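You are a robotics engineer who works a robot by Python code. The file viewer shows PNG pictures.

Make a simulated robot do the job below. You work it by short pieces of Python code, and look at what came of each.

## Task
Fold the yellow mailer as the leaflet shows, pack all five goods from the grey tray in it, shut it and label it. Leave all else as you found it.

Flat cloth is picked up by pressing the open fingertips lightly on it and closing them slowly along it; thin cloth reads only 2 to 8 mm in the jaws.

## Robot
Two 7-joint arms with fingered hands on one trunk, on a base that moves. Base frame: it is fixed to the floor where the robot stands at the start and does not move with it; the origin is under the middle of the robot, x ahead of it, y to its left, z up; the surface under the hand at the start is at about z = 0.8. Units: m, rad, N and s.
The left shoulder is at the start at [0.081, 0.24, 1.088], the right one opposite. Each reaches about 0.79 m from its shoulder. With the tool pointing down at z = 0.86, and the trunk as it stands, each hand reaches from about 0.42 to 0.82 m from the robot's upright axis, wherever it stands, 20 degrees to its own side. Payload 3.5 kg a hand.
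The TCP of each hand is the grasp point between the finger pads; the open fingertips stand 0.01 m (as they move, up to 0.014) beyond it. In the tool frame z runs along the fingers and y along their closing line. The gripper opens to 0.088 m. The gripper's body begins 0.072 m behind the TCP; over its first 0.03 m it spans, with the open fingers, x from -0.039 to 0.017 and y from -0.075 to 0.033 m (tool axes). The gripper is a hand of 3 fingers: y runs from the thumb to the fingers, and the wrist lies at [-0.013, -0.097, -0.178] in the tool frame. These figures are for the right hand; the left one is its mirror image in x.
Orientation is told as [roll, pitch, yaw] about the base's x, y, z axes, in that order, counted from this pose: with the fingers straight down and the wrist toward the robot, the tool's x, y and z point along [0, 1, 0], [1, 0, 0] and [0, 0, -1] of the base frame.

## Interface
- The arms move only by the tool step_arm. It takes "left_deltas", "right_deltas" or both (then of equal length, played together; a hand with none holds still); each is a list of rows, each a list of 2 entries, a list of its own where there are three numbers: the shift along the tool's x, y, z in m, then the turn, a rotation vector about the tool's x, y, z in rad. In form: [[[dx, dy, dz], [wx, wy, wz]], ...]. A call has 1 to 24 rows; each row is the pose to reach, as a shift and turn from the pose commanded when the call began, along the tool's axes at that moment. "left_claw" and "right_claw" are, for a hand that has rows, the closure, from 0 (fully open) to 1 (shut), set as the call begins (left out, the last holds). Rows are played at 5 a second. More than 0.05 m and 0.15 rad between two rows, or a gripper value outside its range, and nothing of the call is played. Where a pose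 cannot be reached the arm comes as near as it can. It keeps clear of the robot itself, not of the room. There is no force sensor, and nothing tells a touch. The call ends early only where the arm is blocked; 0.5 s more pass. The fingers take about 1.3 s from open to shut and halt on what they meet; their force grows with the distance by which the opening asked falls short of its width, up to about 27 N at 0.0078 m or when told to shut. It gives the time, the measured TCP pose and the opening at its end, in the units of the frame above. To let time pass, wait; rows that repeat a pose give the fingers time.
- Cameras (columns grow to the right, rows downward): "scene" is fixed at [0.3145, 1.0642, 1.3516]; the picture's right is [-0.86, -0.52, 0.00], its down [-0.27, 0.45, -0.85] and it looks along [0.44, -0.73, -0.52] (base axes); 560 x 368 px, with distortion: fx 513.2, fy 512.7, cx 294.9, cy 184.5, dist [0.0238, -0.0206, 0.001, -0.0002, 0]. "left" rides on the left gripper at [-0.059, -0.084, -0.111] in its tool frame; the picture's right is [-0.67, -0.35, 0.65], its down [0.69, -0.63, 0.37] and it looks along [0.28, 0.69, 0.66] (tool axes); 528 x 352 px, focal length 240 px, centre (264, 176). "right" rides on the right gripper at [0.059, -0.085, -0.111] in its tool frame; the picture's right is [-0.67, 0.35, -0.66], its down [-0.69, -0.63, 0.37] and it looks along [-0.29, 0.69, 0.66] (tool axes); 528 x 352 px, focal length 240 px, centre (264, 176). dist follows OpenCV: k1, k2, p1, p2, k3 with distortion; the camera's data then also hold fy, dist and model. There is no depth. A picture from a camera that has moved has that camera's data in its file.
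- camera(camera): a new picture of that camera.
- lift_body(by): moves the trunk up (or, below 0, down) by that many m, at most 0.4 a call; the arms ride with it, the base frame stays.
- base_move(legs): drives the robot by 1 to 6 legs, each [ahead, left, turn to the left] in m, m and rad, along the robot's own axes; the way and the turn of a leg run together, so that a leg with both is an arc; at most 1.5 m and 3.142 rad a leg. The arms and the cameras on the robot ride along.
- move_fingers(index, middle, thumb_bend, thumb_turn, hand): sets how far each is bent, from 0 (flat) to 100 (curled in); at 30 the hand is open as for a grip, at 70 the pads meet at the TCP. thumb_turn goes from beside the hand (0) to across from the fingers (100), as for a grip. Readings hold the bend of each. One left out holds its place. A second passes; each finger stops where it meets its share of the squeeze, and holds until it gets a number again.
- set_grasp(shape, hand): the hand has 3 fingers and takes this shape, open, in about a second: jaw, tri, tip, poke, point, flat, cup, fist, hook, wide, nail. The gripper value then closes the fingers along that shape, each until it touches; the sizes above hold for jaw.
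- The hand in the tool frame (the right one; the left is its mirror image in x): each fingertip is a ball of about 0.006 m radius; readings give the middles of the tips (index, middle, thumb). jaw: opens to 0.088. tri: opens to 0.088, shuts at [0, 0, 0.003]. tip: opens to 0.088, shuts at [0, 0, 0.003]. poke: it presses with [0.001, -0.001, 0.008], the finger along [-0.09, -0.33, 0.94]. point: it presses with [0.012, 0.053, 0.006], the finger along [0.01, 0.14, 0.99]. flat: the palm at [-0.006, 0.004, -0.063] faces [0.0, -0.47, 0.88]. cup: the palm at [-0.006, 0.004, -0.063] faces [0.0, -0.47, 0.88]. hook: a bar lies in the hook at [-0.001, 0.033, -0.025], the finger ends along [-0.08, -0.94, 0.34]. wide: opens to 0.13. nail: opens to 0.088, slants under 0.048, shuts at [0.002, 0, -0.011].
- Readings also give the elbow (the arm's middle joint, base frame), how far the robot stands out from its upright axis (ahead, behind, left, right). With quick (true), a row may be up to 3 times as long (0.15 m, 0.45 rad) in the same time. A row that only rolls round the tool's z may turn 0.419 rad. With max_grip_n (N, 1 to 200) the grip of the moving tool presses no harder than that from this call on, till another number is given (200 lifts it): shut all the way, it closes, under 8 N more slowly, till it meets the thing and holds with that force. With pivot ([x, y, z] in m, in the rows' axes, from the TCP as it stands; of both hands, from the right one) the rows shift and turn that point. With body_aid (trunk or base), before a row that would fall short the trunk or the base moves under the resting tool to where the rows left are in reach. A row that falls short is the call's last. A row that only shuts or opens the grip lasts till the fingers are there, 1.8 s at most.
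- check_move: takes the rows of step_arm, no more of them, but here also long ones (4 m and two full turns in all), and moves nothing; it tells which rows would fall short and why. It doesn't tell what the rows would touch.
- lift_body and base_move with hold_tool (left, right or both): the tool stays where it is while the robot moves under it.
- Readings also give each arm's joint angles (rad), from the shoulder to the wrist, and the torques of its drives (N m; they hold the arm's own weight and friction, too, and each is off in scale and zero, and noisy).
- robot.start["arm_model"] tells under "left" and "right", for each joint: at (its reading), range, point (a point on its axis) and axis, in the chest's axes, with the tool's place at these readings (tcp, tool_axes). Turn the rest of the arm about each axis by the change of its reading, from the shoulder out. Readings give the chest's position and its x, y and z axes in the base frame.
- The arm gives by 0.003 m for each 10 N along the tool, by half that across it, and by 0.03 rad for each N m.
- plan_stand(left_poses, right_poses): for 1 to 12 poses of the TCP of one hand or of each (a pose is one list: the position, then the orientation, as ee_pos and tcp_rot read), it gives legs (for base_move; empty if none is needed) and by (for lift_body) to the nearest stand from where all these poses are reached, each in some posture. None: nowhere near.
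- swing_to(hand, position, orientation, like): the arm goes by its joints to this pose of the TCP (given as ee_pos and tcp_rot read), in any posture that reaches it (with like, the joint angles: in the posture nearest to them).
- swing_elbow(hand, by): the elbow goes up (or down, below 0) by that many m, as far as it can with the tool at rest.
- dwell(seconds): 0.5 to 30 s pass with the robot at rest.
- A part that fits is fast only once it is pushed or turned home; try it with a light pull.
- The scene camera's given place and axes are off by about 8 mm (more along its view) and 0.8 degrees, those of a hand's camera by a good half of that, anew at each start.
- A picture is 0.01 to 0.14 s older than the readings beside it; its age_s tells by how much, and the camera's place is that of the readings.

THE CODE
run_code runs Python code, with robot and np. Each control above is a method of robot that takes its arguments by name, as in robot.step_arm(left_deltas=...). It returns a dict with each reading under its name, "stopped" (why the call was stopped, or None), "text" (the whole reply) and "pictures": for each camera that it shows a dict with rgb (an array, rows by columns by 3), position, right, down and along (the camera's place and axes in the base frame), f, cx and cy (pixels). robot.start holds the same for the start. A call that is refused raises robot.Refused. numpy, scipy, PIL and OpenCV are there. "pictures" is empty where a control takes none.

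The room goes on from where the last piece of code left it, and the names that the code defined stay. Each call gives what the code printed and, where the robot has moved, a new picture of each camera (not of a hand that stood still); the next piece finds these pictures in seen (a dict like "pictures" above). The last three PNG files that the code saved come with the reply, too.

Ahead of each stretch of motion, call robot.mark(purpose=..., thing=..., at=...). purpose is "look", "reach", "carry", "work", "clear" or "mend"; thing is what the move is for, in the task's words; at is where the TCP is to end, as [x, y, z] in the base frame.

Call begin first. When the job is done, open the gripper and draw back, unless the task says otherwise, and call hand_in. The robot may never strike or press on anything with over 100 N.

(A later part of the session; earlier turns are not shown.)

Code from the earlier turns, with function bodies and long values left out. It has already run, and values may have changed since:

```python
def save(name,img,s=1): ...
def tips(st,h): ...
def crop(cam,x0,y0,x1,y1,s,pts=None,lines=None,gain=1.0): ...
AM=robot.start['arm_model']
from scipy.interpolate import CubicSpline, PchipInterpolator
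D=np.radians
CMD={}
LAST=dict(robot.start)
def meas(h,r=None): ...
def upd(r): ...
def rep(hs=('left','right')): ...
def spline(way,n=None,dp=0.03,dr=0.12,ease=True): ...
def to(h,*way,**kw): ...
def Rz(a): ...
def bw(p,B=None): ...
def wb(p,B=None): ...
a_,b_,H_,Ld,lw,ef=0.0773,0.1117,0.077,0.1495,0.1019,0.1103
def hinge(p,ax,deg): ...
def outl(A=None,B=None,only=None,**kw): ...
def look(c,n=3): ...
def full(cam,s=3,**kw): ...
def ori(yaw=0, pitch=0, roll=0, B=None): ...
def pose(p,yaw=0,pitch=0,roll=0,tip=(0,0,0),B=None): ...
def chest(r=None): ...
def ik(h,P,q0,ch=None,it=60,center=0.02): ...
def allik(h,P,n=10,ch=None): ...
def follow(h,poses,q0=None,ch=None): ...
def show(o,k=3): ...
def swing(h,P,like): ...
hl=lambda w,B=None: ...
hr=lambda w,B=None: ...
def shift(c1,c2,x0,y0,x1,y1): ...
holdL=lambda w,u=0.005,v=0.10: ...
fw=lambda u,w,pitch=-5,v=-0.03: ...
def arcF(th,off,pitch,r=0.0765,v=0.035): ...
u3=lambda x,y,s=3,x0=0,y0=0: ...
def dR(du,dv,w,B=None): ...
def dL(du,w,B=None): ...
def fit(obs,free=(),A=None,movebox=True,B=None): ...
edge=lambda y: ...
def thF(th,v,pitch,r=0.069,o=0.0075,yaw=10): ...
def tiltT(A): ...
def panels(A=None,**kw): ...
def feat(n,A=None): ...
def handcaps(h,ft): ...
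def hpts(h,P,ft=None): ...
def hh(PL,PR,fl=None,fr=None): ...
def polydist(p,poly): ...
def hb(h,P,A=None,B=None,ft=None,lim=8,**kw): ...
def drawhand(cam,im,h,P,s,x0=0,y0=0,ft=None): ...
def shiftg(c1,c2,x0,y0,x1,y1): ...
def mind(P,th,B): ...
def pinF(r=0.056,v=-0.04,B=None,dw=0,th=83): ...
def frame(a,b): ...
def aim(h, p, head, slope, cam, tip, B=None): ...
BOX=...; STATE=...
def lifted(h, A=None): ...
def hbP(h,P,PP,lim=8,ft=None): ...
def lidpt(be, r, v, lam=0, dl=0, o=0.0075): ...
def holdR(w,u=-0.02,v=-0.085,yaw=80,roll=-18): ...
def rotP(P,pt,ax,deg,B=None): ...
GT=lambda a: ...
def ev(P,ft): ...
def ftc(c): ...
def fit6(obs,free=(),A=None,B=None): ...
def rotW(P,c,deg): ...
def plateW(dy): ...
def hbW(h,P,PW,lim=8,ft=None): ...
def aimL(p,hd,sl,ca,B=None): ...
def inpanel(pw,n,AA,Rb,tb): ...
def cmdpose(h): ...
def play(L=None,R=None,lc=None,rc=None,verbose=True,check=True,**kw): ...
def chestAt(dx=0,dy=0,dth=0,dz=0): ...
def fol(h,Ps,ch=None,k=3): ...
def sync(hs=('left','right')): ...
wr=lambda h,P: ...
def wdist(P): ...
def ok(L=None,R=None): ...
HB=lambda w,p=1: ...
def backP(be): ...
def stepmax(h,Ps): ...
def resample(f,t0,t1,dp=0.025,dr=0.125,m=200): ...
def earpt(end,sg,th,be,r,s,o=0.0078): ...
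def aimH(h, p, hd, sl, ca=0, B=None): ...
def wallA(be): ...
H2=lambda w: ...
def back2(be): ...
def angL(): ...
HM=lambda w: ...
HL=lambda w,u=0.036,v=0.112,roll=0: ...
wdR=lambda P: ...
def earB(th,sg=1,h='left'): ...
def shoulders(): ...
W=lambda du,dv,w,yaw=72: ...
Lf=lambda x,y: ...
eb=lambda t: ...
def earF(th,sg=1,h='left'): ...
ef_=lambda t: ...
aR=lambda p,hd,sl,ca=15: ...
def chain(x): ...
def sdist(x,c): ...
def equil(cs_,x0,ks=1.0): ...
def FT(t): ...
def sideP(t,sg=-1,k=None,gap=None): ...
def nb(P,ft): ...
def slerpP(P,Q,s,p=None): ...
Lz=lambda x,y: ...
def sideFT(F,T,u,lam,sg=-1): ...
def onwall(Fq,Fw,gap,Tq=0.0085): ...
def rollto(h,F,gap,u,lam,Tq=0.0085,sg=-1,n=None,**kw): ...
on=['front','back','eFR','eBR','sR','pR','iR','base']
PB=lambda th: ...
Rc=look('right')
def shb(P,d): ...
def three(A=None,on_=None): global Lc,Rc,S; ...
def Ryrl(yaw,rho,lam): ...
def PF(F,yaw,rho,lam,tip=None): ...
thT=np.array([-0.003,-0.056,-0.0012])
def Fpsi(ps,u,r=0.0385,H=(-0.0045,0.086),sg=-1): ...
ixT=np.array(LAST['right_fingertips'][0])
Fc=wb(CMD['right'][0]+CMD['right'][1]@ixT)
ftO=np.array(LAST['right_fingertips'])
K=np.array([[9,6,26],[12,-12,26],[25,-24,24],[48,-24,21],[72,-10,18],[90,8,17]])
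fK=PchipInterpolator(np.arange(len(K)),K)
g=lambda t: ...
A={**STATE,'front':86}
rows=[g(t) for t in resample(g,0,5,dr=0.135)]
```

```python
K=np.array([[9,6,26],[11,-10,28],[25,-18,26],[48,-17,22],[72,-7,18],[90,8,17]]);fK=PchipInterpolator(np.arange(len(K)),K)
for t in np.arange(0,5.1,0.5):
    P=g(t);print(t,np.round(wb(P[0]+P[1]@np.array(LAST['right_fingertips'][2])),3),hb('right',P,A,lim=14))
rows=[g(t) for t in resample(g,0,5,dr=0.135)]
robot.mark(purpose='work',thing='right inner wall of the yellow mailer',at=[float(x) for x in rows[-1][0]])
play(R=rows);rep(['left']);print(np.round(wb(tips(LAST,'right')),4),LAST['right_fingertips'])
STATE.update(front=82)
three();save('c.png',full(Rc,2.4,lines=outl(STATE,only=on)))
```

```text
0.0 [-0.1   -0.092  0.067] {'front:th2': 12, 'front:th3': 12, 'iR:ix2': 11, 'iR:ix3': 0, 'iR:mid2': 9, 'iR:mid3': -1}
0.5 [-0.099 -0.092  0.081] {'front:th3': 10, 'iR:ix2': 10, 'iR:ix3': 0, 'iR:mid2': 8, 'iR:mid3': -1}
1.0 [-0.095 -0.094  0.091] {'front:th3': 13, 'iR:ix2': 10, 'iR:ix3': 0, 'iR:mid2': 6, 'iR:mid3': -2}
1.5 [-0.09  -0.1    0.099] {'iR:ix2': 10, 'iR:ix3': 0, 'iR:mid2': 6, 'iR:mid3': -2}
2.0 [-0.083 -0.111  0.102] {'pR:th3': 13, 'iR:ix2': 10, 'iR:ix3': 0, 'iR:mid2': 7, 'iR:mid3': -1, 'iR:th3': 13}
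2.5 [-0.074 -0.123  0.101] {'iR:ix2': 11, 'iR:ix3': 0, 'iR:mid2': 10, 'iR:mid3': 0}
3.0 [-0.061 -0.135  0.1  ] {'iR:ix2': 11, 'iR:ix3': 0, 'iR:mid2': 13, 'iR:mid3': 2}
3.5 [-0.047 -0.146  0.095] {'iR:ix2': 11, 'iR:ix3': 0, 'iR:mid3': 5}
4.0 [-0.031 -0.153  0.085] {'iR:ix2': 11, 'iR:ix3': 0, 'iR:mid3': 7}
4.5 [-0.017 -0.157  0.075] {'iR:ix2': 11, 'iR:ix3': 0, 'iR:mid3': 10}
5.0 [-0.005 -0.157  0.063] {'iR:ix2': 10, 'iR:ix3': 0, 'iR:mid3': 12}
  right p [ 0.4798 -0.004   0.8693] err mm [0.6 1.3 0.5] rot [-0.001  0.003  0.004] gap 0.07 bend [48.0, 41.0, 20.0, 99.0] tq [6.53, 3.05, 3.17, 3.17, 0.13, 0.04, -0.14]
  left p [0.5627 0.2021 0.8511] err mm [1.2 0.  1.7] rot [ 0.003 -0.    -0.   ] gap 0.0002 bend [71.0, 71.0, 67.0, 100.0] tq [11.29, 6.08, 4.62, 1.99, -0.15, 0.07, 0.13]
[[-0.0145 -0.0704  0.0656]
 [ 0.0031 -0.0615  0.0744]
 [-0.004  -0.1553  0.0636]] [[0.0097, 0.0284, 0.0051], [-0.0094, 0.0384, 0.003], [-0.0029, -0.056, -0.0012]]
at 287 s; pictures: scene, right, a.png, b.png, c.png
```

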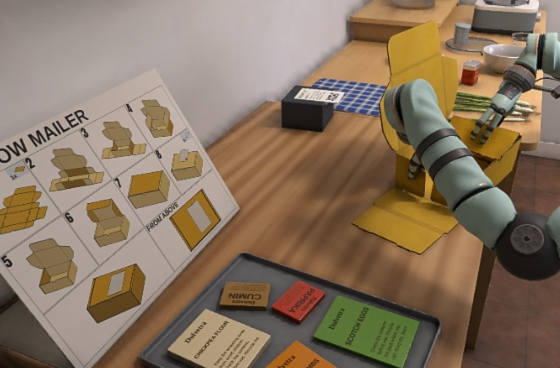

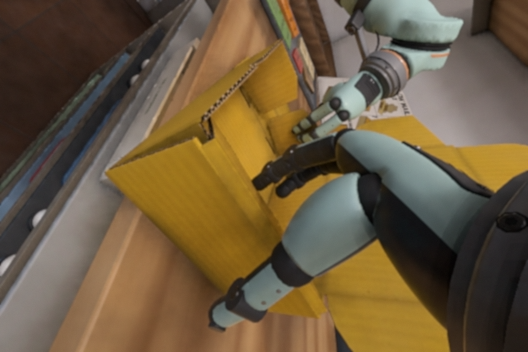

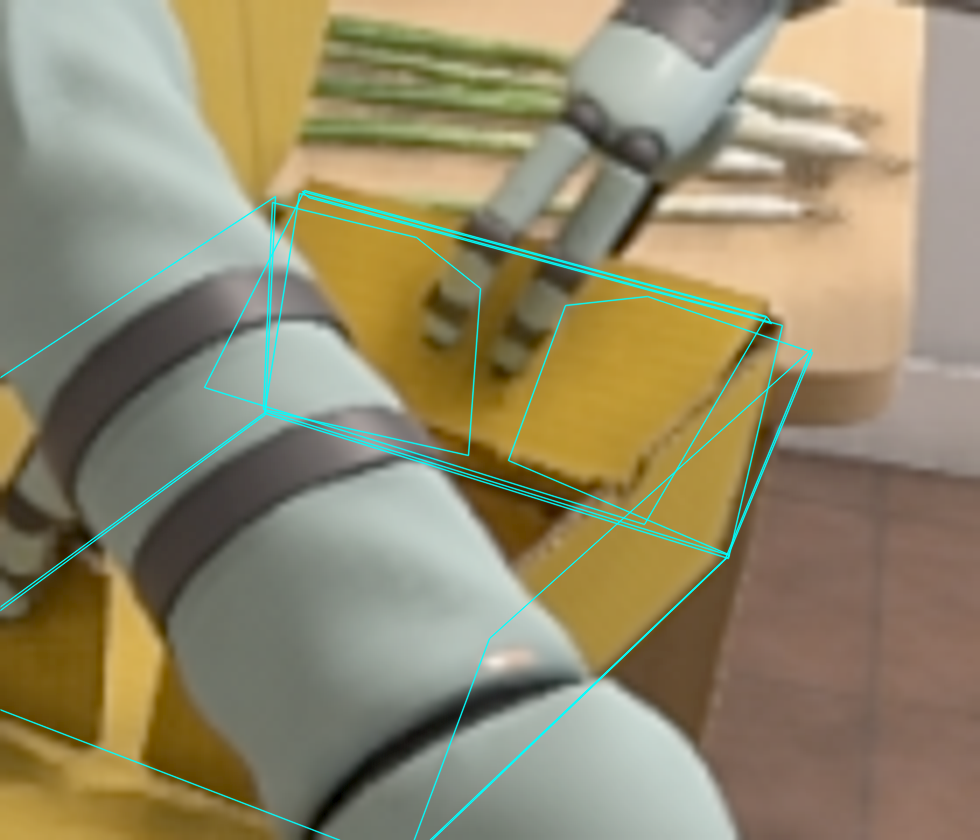

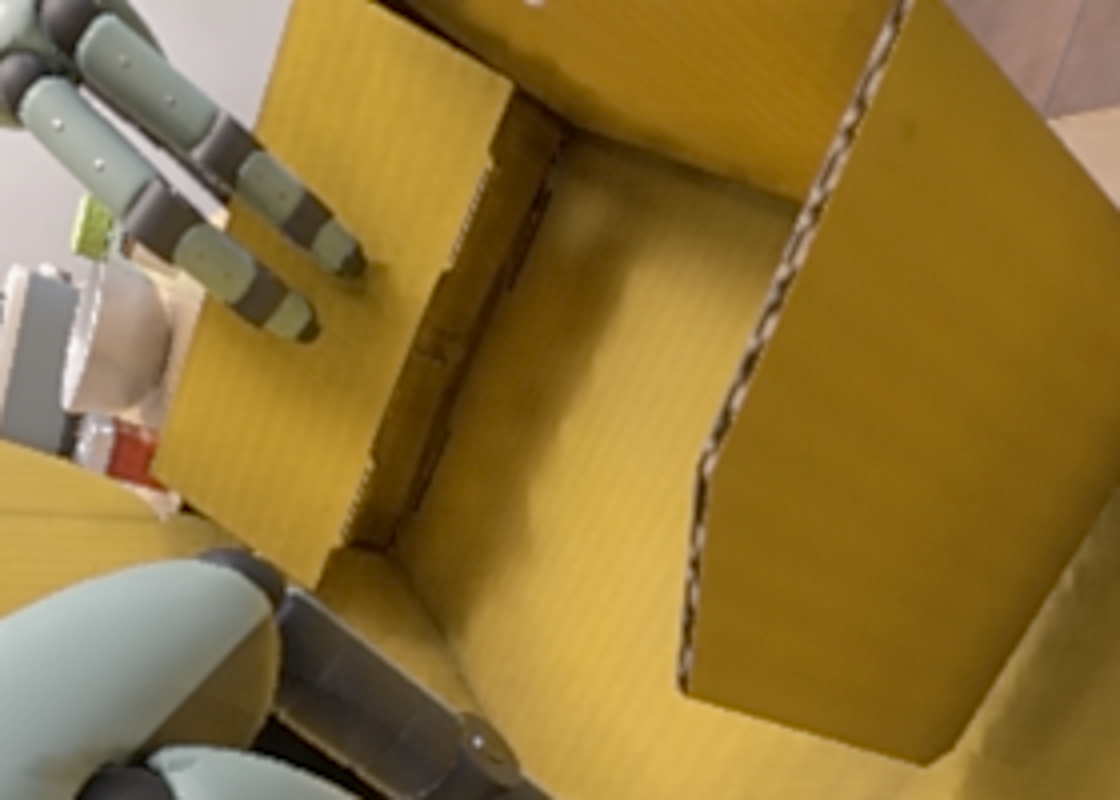

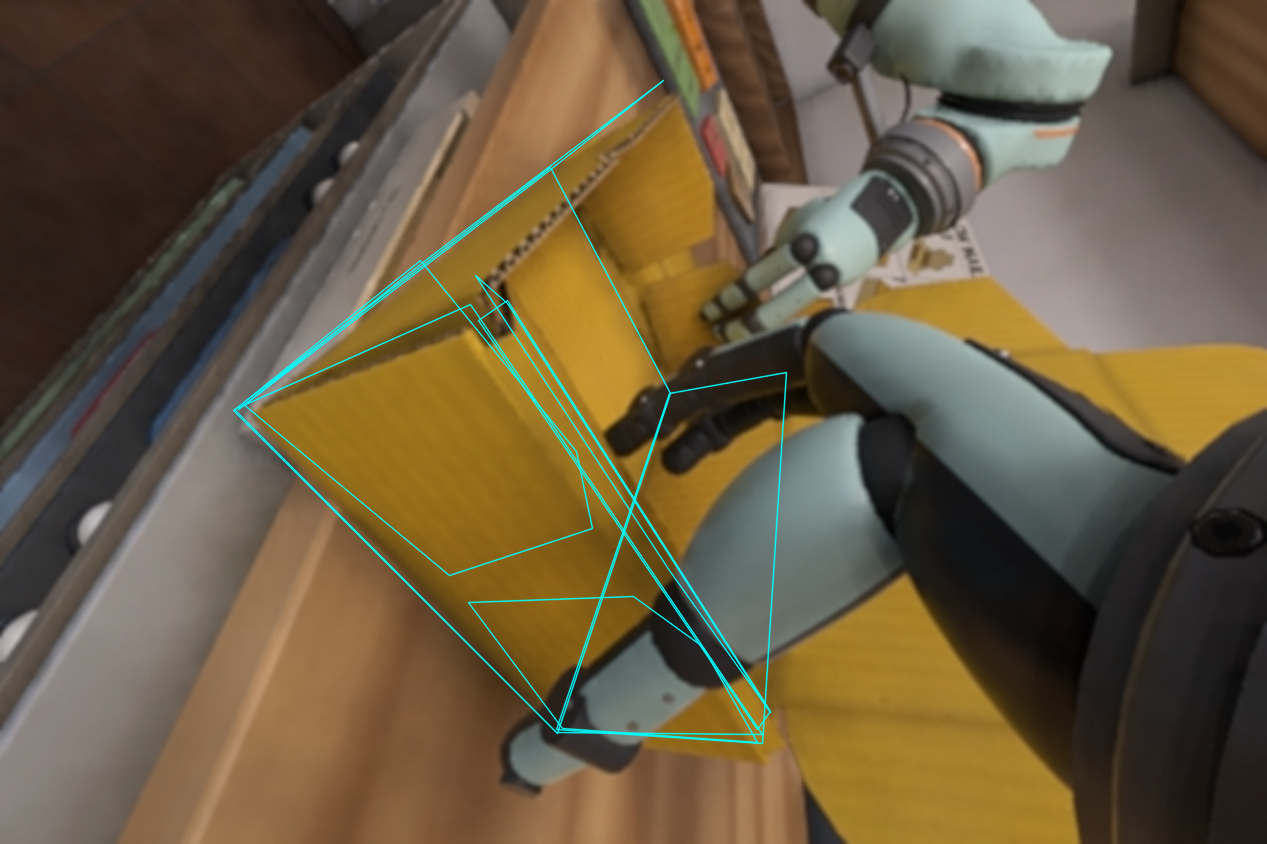

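```python
print(wb(CMD['right'][0]))
def PT(p,yaw,rho,lam): return (bw(p),Rz(BOX[2])@Ryrl(yaw,rho,lam))
rows=[PT((-0.006,-b_+q,w),90,r,l) for q,w,r,l in ((0.011,0.061,6,16),(0.009,0.053,4,15),(0.006,0.045,2,14),(0.004,0.038,0,13))]
print(hb('right',rows[-1],{**STATE,'front':88,'pR':80,'iR':78},ft=ftc(0.55),lim=14),nb(rows[-1],ftc(0.55)))
robot.mark(purpose='work',thing='right inner wall of the yellow mailer',at=[float(x) for x in rows[-1][0]])
play(R=rows,rc=0.55,max_grip_n=27);print(np.round(wb(tips(LAST,'right')),4));rep(['left'])
r=play(R=[rows[-1]],rc=1.0);print(np.round(wb(tips(LAST,'right')),4));rep(['left'])
print([l for l in r['text'].split('\n') if 'click' in l.lower() or 'sound' in l.lower() or 'hear' in l.lower()])
STATE.update(front=88,back=87,pR=90,iR=88)
three();save('c.png',full(Rc,2.4,lines=outl(STATE,only=on)))
```

```text
[-0.007  -0.101   0.0688]
{'sR:th1': 12, 'pR:th1': 11, 'iR:ix1': 11, 'iR:ix2': 1, 'iR:ix3': -5, 'iR:mid2': 8, 'iR:mid3': -4} (129, 24)
  right p [ 0.481  -0.0102  0.8379] err mm [ 2.1  1.9 -0.1] rot [-0.001  0.    -0.001] gap 0.0368 bend [55.0, 53.0, 53.0, 100.0] tq [6.62, 2.71, 3.91, 3.8, 0.09, 0.14, -0.13]
[[-0.0083 -0.0834  0.0327]
 [ 0.0054 -0.0826  0.037 ]
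 [-0.0038 -0.1319  0.035 ]]
  left p [0.5628 0.2024 0.8509] err mm [1.3 0.3 1.5] rot [ 0.003 -0.    -0.001] gap 0.0002 bend [71.0, 71.0, 67.0, 100.0] tq [11.03, 6.47, 4.94, 2.14, -0.15, -0.1, 0.16]
  right p [ 0.483  -0.0113  0.8383] err mm [4.1 0.8 0.3] rot [-0.003  0.    -0.001] gap 0.0209 bend [58.0, 58.0, 77.0, 100.0] tq [8.02, 1.59, 3.99, 4.18, 0.32, 0.54, -0.06]
[[-0.006  -0.0867  0.0346]
 [ 0.0073 -0.086   0.0382]
 [-0.0018 -0.1079  0.0387]]
  left p [0.5622 0.2019 0.8501] err mm [ 0.7 -0.2  0.7] rot [0.004 0.003 0.001] gap 0.0002 bend [71.0, 72.0, 67.0, 100.0] tq [10.5, 5.32, 4.19, 2.64, 0.37, 0.19, 0.15]
[]
at 291 s; pictures: scene, right, a.png, b.png, c.png
```

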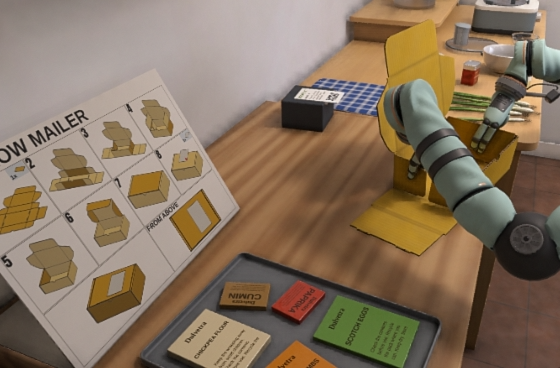

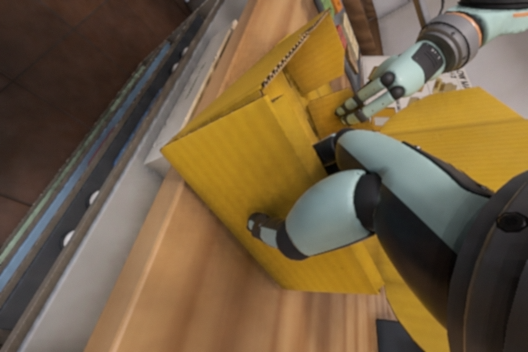

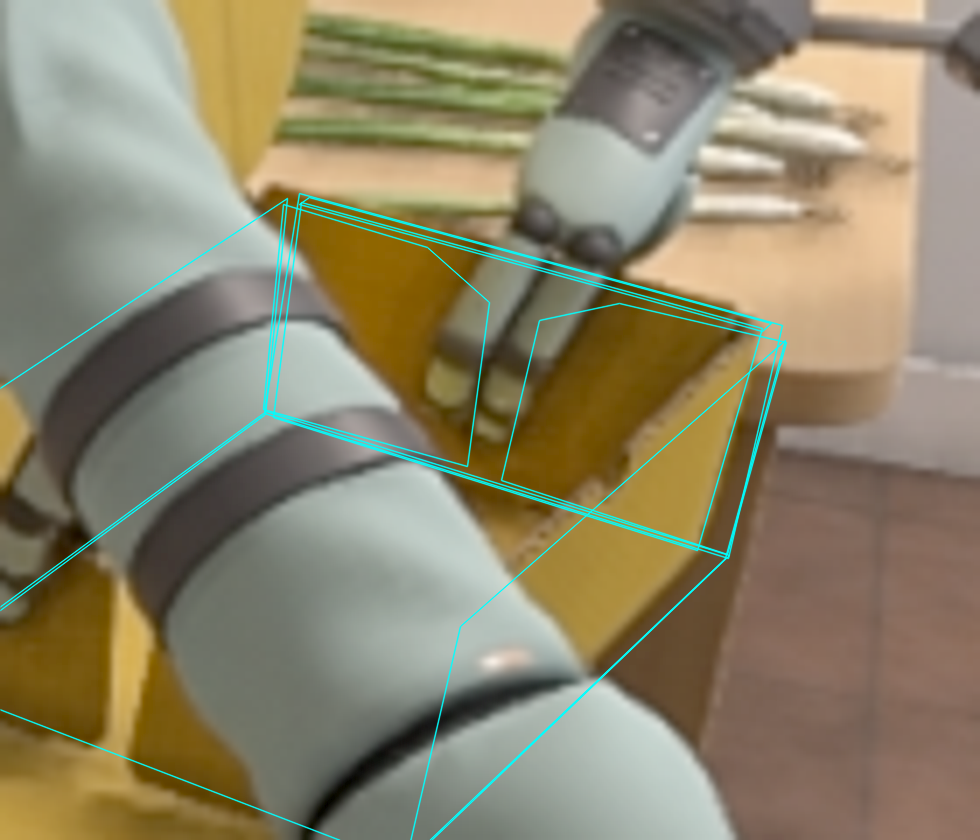

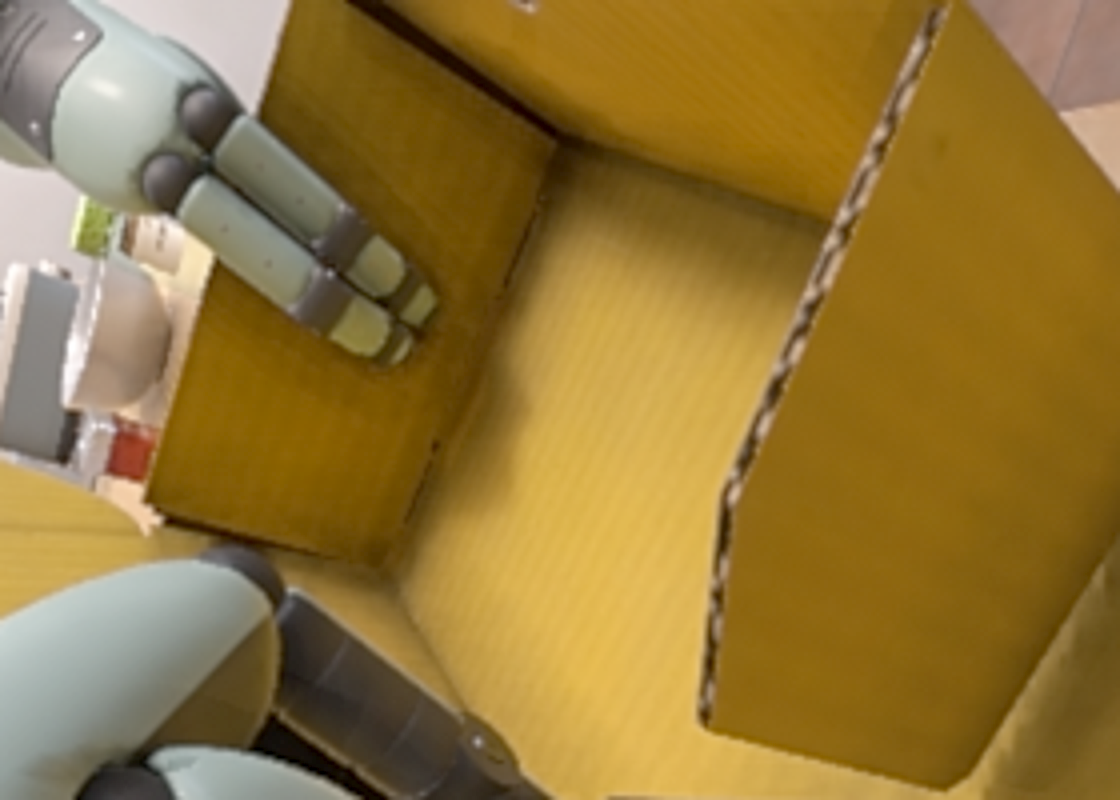

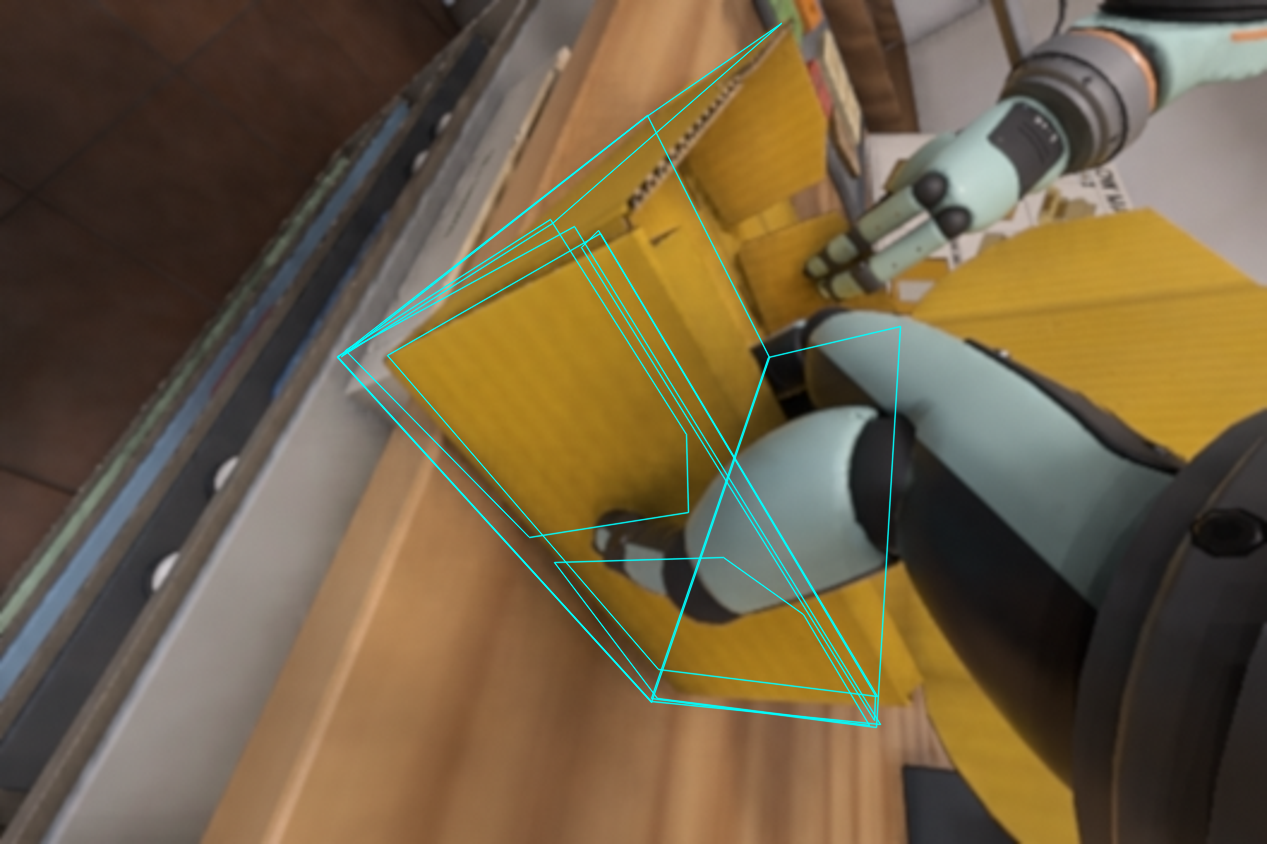

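```python
print(r['text'][-1500:])
L5=look('left',6);save('b.png',crop(L5,190,20,290,160,8,gain=1.8));R5=look('right',6);save('c.png',crop(R5,140,60,400,310,4.5,gain=1.3))
```

```text
time_s: 291.4
left_ee_pos: [0.5622, 0.2019, 0.8501]
left_tcp_rot: [0.266, 0.026, -1.839]
left_finger_gap: 0.0002
left_shape: wide
left_bend: [71.0, 72.0, 67.0, 100.0]
left_fingertips: [[-0.0035, 0.0005, 0.0033], [0.0095, -0.0001, 0.0022], [-0.0007, -0.0089, 0.0029]]
left_joint angles: [0.874, 0.679, -0.279, 1.6, 1.946, -1.868, -0.599]
left_joint torques: [10.5, 5.32, 4.19, 2.64, 0.37, 0.19, 0.15]
left_elbow: [0.3202, 0.4412, 0.9268]
right_ee_pos: [0.483, -0.0113, 0.8383]
right_tcp_rot: [-0.227, 0.003, 1.385]
right_finger_gap: 0.0209
right_shape: jaw
right_bend: [58.0, 58.0, 77.0, 100.0]
right_fingertips: [[0.0046, 0.0195, 0.0027], [-0.0092, 0.0202, 0.0022], [-0.0004, -0.0017, -0.0003]]
right_joint angles: [0.956, 0.686, -0.677, 1.906, 1.555, -1.471, -0.052]
right_joint torques: [8.02, 1.59, 3.99, 4.18, 0.32, 0.54, -0.06]
right_elbow: [0.2611, -0.3152, 0.9324]
right joints allow a turn about the tool's z of: [2.269, -4.189]
trunk travel left (down, up): [-0.175, 0.279]
robot x, y, heading: [-0.0075, 0.088, -0.105]
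stands out: [0.587, 0.254, 0.461, 0.446]
chest position: [0.0286, 0.085, 1.0949]
chest axes: [[0.9731, -0.1003, -0.2076], [0.1025, 0.9947, 0.0], [0.2065, -0.0213, 0.9782]]
at 291 s; pictures: b.png, c.png
```

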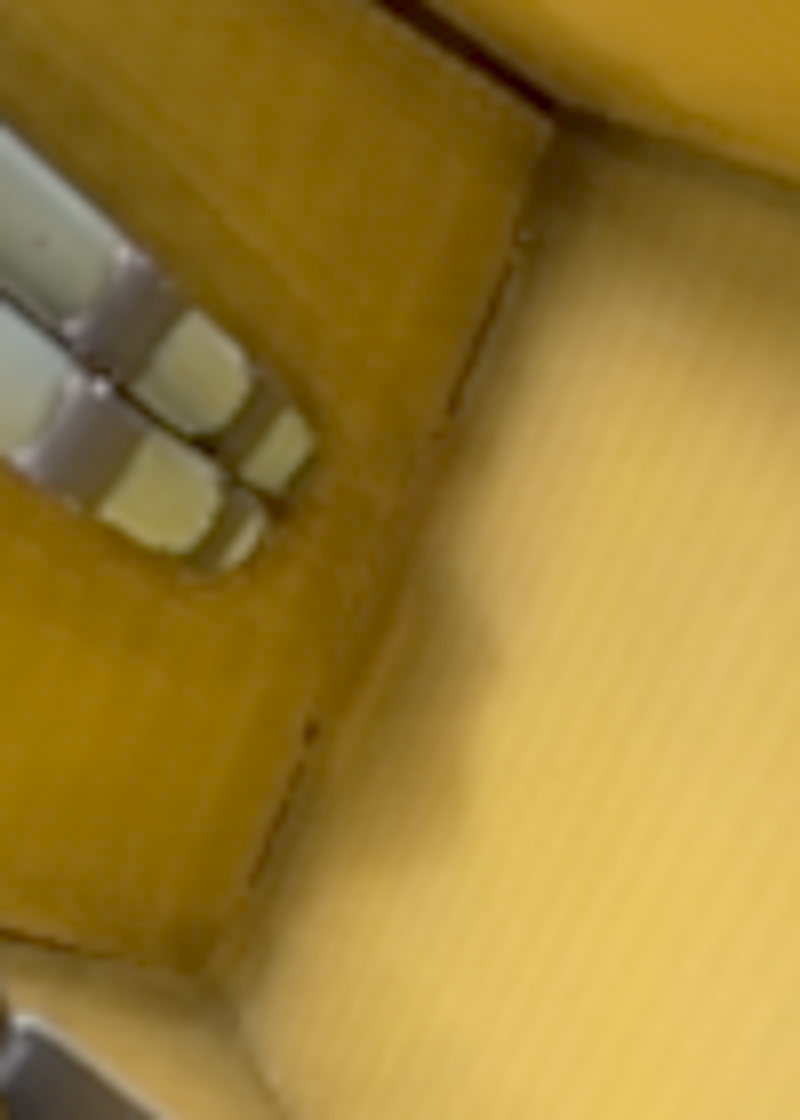

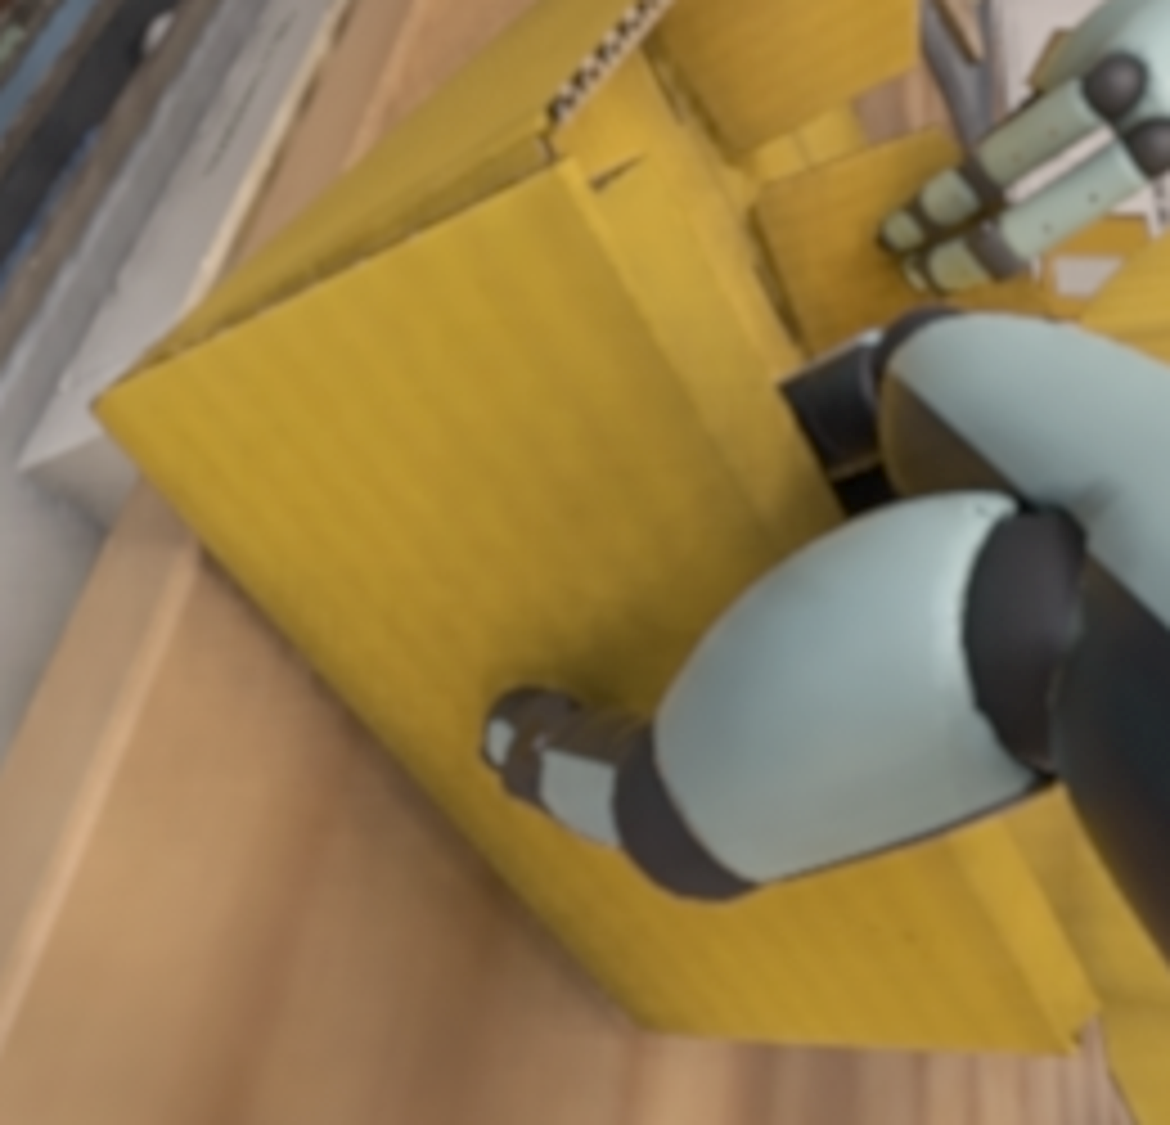

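```python
R0=CMD['right']
robot.mark(purpose='work',thing='tabs of the right inner wall',at=[float(x) for x in shb(R0,(0.002,0,-0.008))[0]])
r=play(R=[shb(R0,(0.001,0,-0.004)),shb(R0,(0.002,0,-0.008))]);rep(['left']);print(np.round(wb(tips(LAST,'right')),4))
print([l for l in r['text'].split('\n') if not l.startswith(('left','right'))])
L6=look('left',6);R6=look('right',6)
save('b.png',np.hstack([crop(L5,190,20,290,160,6,gain=1.8),crop(L6,190,20,290,160,6,gain=1.8)]));save('c.png',crop(R6,140,60,400,310,4.5,gain=1.3))
```

```text
right p [ 0.482  -0.0115  0.8328] err mm [1.1 1.  2.8] rot [ 0.002 -0.002  0.   ] gap 0.0204 bend [59.0, 59.0, 77.0, 100.0] tq [5.46, 1.79, 2.47, 2.25, -0.03, 0.24, -0.12]
  left p [0.5618 0.2019 0.8501] err mm [ 0.3 -0.2  0.7] rot [0.003 0.001 0.001] gap 0.0002 bend [71.0, 72.0, 67.0, 100.0] tq [11.24, 4.75, 4.32, 2.76, 0.51, 0.28, 0.14]
[[-0.0059 -0.0873  0.0299]
 [ 0.0064 -0.0864  0.0328]
 [-0.0028 -0.1083  0.0332]]
['time_s: 292.1', 'trunk travel left (down, up): [-0.175, 0.279]', 'robot x, y, heading: [-0.0075, 0.088, -0.105]', 'stands out: [0.587, 0.254, 0.461, 0.445]', 'chest position: [0.0279, 0.0846, 1.0963]', 'chest axes: [[0.9733, -0.1004, -0.2065], [0.1026, 0.9947, 0.0001], [0.2054, -0.0213, 0.9784]]']
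at 292 s; pictures: scene, right, b.png, c.png
```

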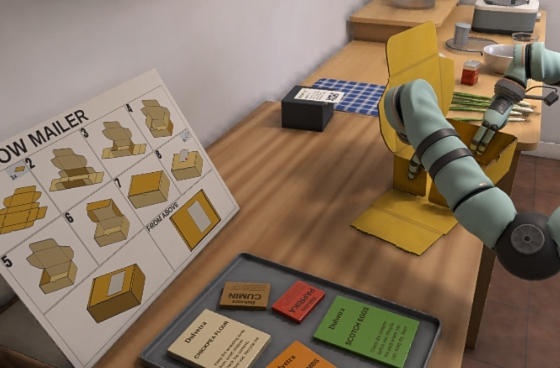

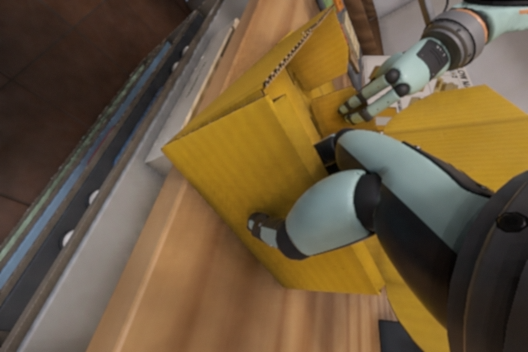

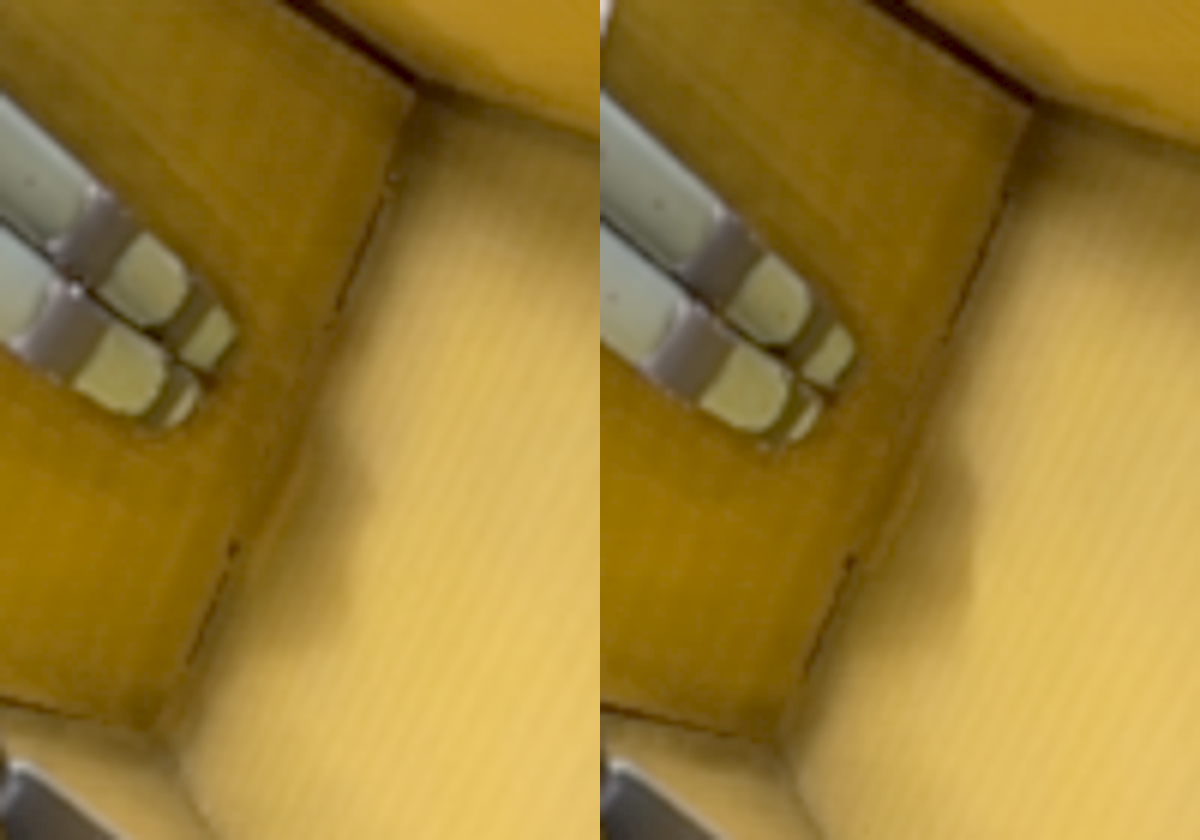

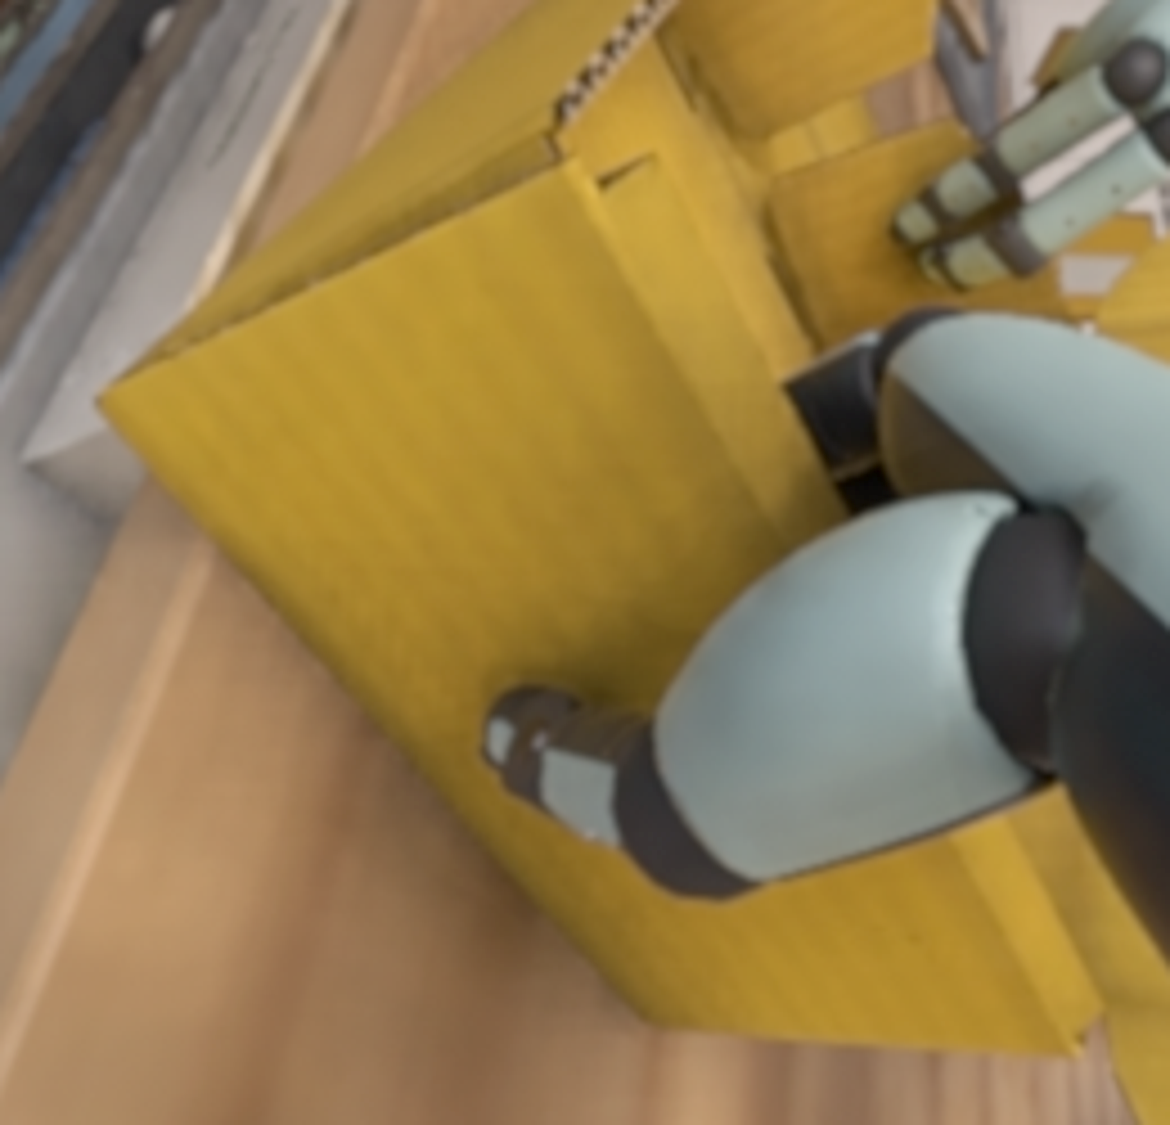

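```python
S=look('scene')
A={**STATE,'front':89,'back':87,'eFL':82}
save('b.png',full(L6,2.5,gain=1.3,lines=outl(A,only=['base','sL','eFL','front','iR'])));save('a.png',crop(S,340,100,550,270,6,gain=1.3,lines=outl(A,only=['base','sL','iL','front','iR','sR'])))
```

```text
at 292 s; pictures: b.png, a.png
```

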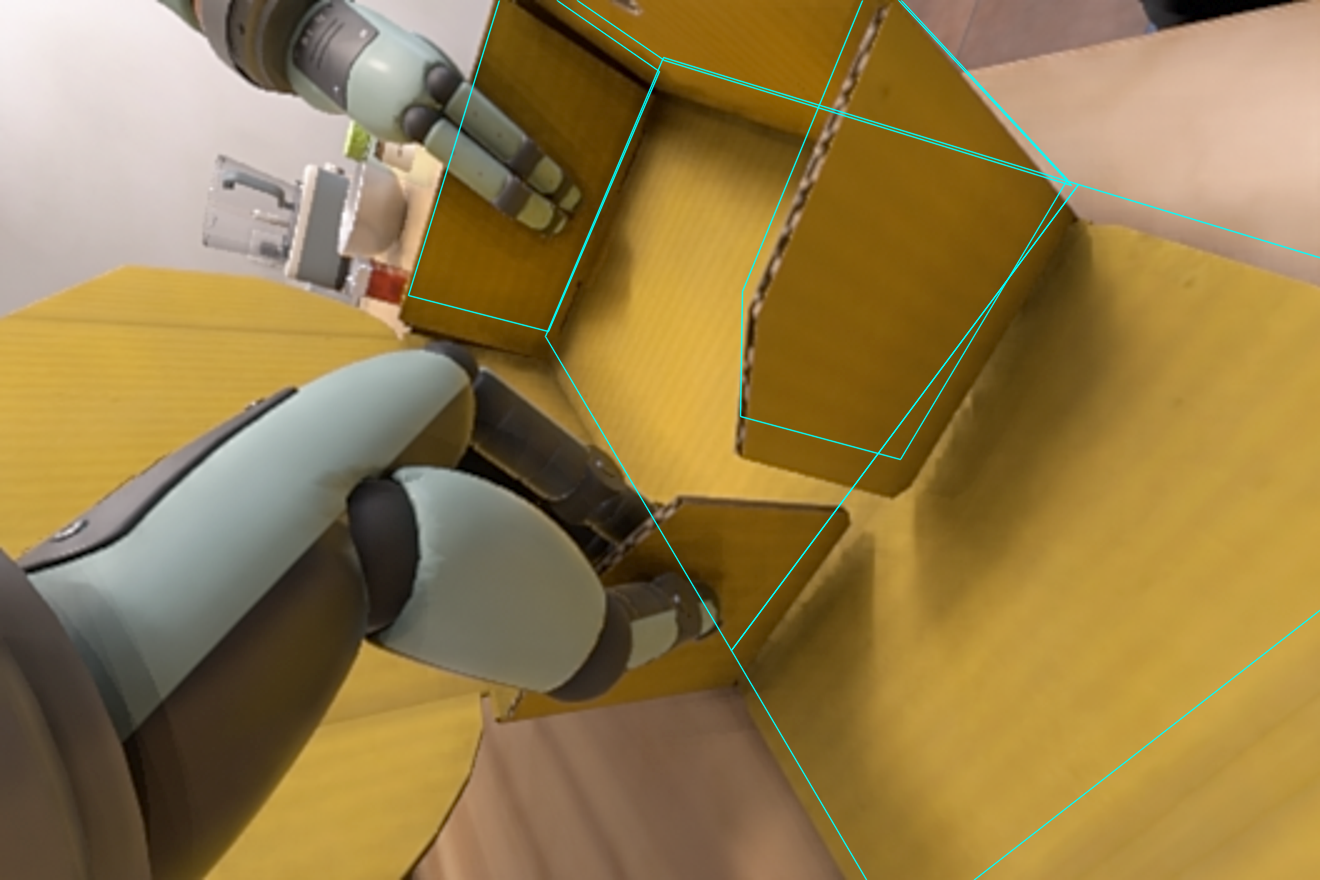

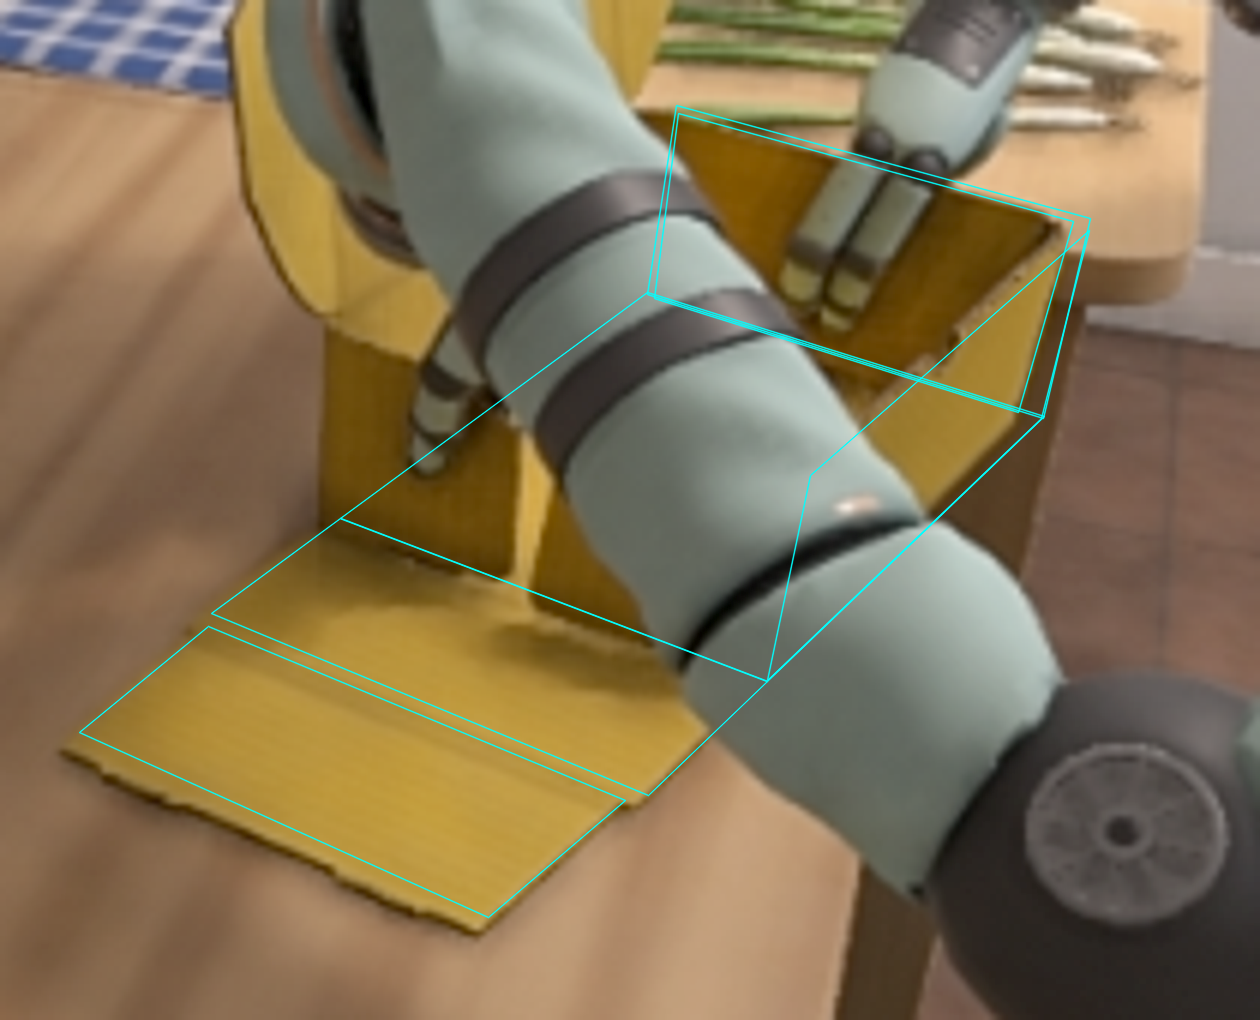

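```python
BOX=list(np.r_[bw((0.002,0.011,0))[:2],BOX[2]]);B0x=list(BOX);print(BOX)
STATE.update(front=90,back=87,eFL=82,eBL=78,eFR=90,eBR=90,sR=90,pR=90,iR=90)
sh,shR=shoulders();print(sh,shR)
def tabclr(h,P,ft):
    p,r_,n=hpts(h,P,ft);e=(p[:,0]-(0.441-0.138*p[:,1]))*0.99;d2=np.sqrt(np.maximum(0,-e)**2+np.maximum(0,p[:,2]-0.8)**2)-r_
    return round(d2.min()*1e3)
ftL=lambda c:ftc(c)*[-1,1,1]
def cand(psi,Cy,ue=-0.008):
    # table edge crosses v=0.23 at u=ue
    R=Rz(D(psi));o=R@[ue,0.23,0];y=Cy+o[1];x=0.441-0.138*y;return [x-o[0],Cy,D(psi)]
for psi in (12,18,24):
  for Cy in (0.06,0.12):
    BOX=cand(psi,Cy)
    Ps=[sideP(t,1) for t in np.arange(0,9.1,0.5)]
    pre=shb(Ps[0],(-0.05,0,0))
    o=follow('left',[p for p in spline([CMD['left'],Ps[6]])]+Ps[6::-1]+Ps)
    print(psi,Cy,np.round(BOX[:2],3),'wd',np.round([wdist(P) for P in Ps[::3]],2),'tab',[tabclr('left',P,ftL(0.49)) for P in Ps[:4]],'err',round(max(a[1] for a in o),4),'m',round(min(a[2] for a in o),2),'wrist0',np.round(wr('left',Ps[0]),2),'R',round(wdR(HM(0.006)),2))
BOX=list(B0x)
```

```text
[np.float64(0.508596763655128), np.float64(0.10311887459190126), np.float64(-0.1848622040760113)]
[0.0983 0.3184 1.0899] [ 0.0491 -0.1587  1.0898]
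12 0.06 [0.458 0.06 ] wd [0.45 0.37 0.33 0.31 0.27 0.26 0.3 ] tab [25, 26, 29, 28] err 0.0379 m 0.0 wrist0 [0.19 0.32 0.64] R 0.43
12 0.12 [0.449 0.12 ] wd [0.46 0.37 0.33 0.31 0.27 0.25 0.28] tab [25, 26, 29, 28] err 0.0267 m 0.0 wrist0 [0.18 0.38 0.64] R 0.43
18 0.06 [0.482 0.06 ] wd [0.46 0.37 0.34 0.31 0.27 0.27 0.31] tab [26, 26, 28, 26] err 0.0615 m 0.0 wrist0 [0.19 0.29 0.64] R 0.46
18 0.12 [0.473 0.12 ] wd [0.45 0.37 0.33 0.3  0.26 0.26 0.29] tab [26, 26, 28, 26] err 0.0458 m 0.0 wrist0 [0.18 0.35 0.64] R 0.47
24 0.06 [0.505 0.06 ] wd [0.46 0.37 0.34 0.32 0.27 0.27 0.32] tab [26, 26, 27, 24] err 0.0893 m 0.0 wrist0 [0.19 0.25 0.64] R 0.5
24 0.12 [0.497 0.12 ] wd [0.45 0.37 0.33 0.31 0.26 0.26 0.29] tab [26, 26, 27, 24] err 0.0689 m 0.0 wrist0 [0.18 0.31 0.64] R 0.5
at 292 s; pictures: none, as the robot has not moved
```

```python
def leftpath():
    Ps=[sideP(t,1) for t in np.arange(0,9.1,0.5)]
    up=pose((0.02,0.15,0.13),-90,0,15)
    out=shb(sideP(2,1),(-0.06,0.07,0.02));pre=shb(sideP(0,1),(-0.075,0.03,0.0))
    return [up,out,pre]+Ps
for du,dv,dy in ((0,0,0),(0,-0.06,0),(0,-0.12,9),(0.03,0,0),(0,-0.06,6)):
    BOX=list(np.r_[bw((du,dv,0),B0x)[:2],B0x[2]+D(dy)])
    W=leftpath();rows=spline([CMD['left']]+W[:4])+W[4:]
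    o=follow('left',rows)
    print(du,dv,dy,'wd',np.round([wdist(P) for P in W[::3]],2),'err',round(max(a[1] for a in o),4),'m',round(min(a[2] for a in o),2),ok(L=W))
BOX=list(B0x);W=leftpath();show(follow('left',spline([CMD['left']]+W[:4])+W[4:]),4);print(AM['left']['range'])
```

```text
0 0 0 wd [0.44 0.53 0.46 0.43 0.42 0.41 0.4  0.41] err 0.0 m 0.07 OK
0 -0.06 0 wd [0.43 0.51 0.44 0.41 0.4  0.39 0.39 0.41] err 0.0 m 0.09 OK
0 -0.12 9 wd [0.39 0.48 0.41 0.38 0.37 0.35 0.35 0.38] err 0.0017 m 0.0 OK
0.03 0 0 wd [0.47 0.54 0.48 0.45 0.44 0.44 0.43 0.44] err 0.0 m 0.15 OK
0 -0.06 6 wd [0.41 0.5  0.42 0.39 0.38 0.37 0.37 0.39] err 0.0 m 0.04 left hand would fall short: row 3, 4 (row 3: the arm would meet the robot's body; short by 0.045 m and 0.052 rad; another posture of the arm reaches the last pose; with b
   0 [ 0.9   0.75 -0.3   1.61  2.01 -1.83 -0.58] e0.000 m0.85 [0.33 0.46 0.94]
   4 [ 0.88  0.96 -0.25  1.7   2.17 -1.72 -0.55] e0.000 m0.69 [0.31 0.51 0.98]
   8 [ 0.49  0.82  0.18  1.79  2.2  -1.59 -0.74] e0.000 m0.66 [0.23 0.52 0.9 ]
   12 [ 0.29  0.47  0.56  1.81  2.33 -1.65 -0.88] e0.000 m0.53 [0.16 0.46 0.83]
   16 [ 0.26  0.13  0.85  1.75  2.52 -1.77 -0.95] e0.000 m0.34 [0.13 0.37 0.79]
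   20 [ 0.29 -0.12  1.05  1.64  2.68 -1.86 -1.02] e0.000 m0.18 [0.13 0.3  0.79]
   24 [ 0.33 -0.14  1.2   1.22  2.79 -2.17 -1.22] e0.000 m0.07 [0.14 0.29 0.79]
   28 [ 0.53 -0.16  1.29  1.1   2.58 -2.12 -1.36] e0.000 m0.24 [0.19 0.27 0.8 ]
   32 [ 0.33 -0.2   0.86  1.6   2.54 -1.69 -1.25] e0.000 m0.20 [0.14 0.27 0.79]
   36 [ 0.25 -0.07  0.53  1.75  2.44 -1.51 -1.24] e0.000 m0.33 [0.13 0.3  0.79]
   40 [ 0.39  0.23  0.33  1.79  2.21 -1.62 -1.  ] e0.000 m0.64 [0.19 0.38 0.81]
   44 [ 0.66  0.66 -0.14  1.85  1.9  -1.71 -0.58] e0.000 m0.67 [0.27 0.46 0.89]
   46 [ 0.76  0.75 -0.31  1.83  1.85 -1.7  -0.5 ] e0.000 m0.69 [0.3  0.47 0.92]
[[-1.15192, 2.96706], [-0.40143, 2.56563], [-2.56563, 2.56563], [0.03491, 2.51327], [-2.86234, 2.86234], [-2.86234, 2.86234], [-3.00197, 3.00197]]
at 292 s; pictures: scene
```

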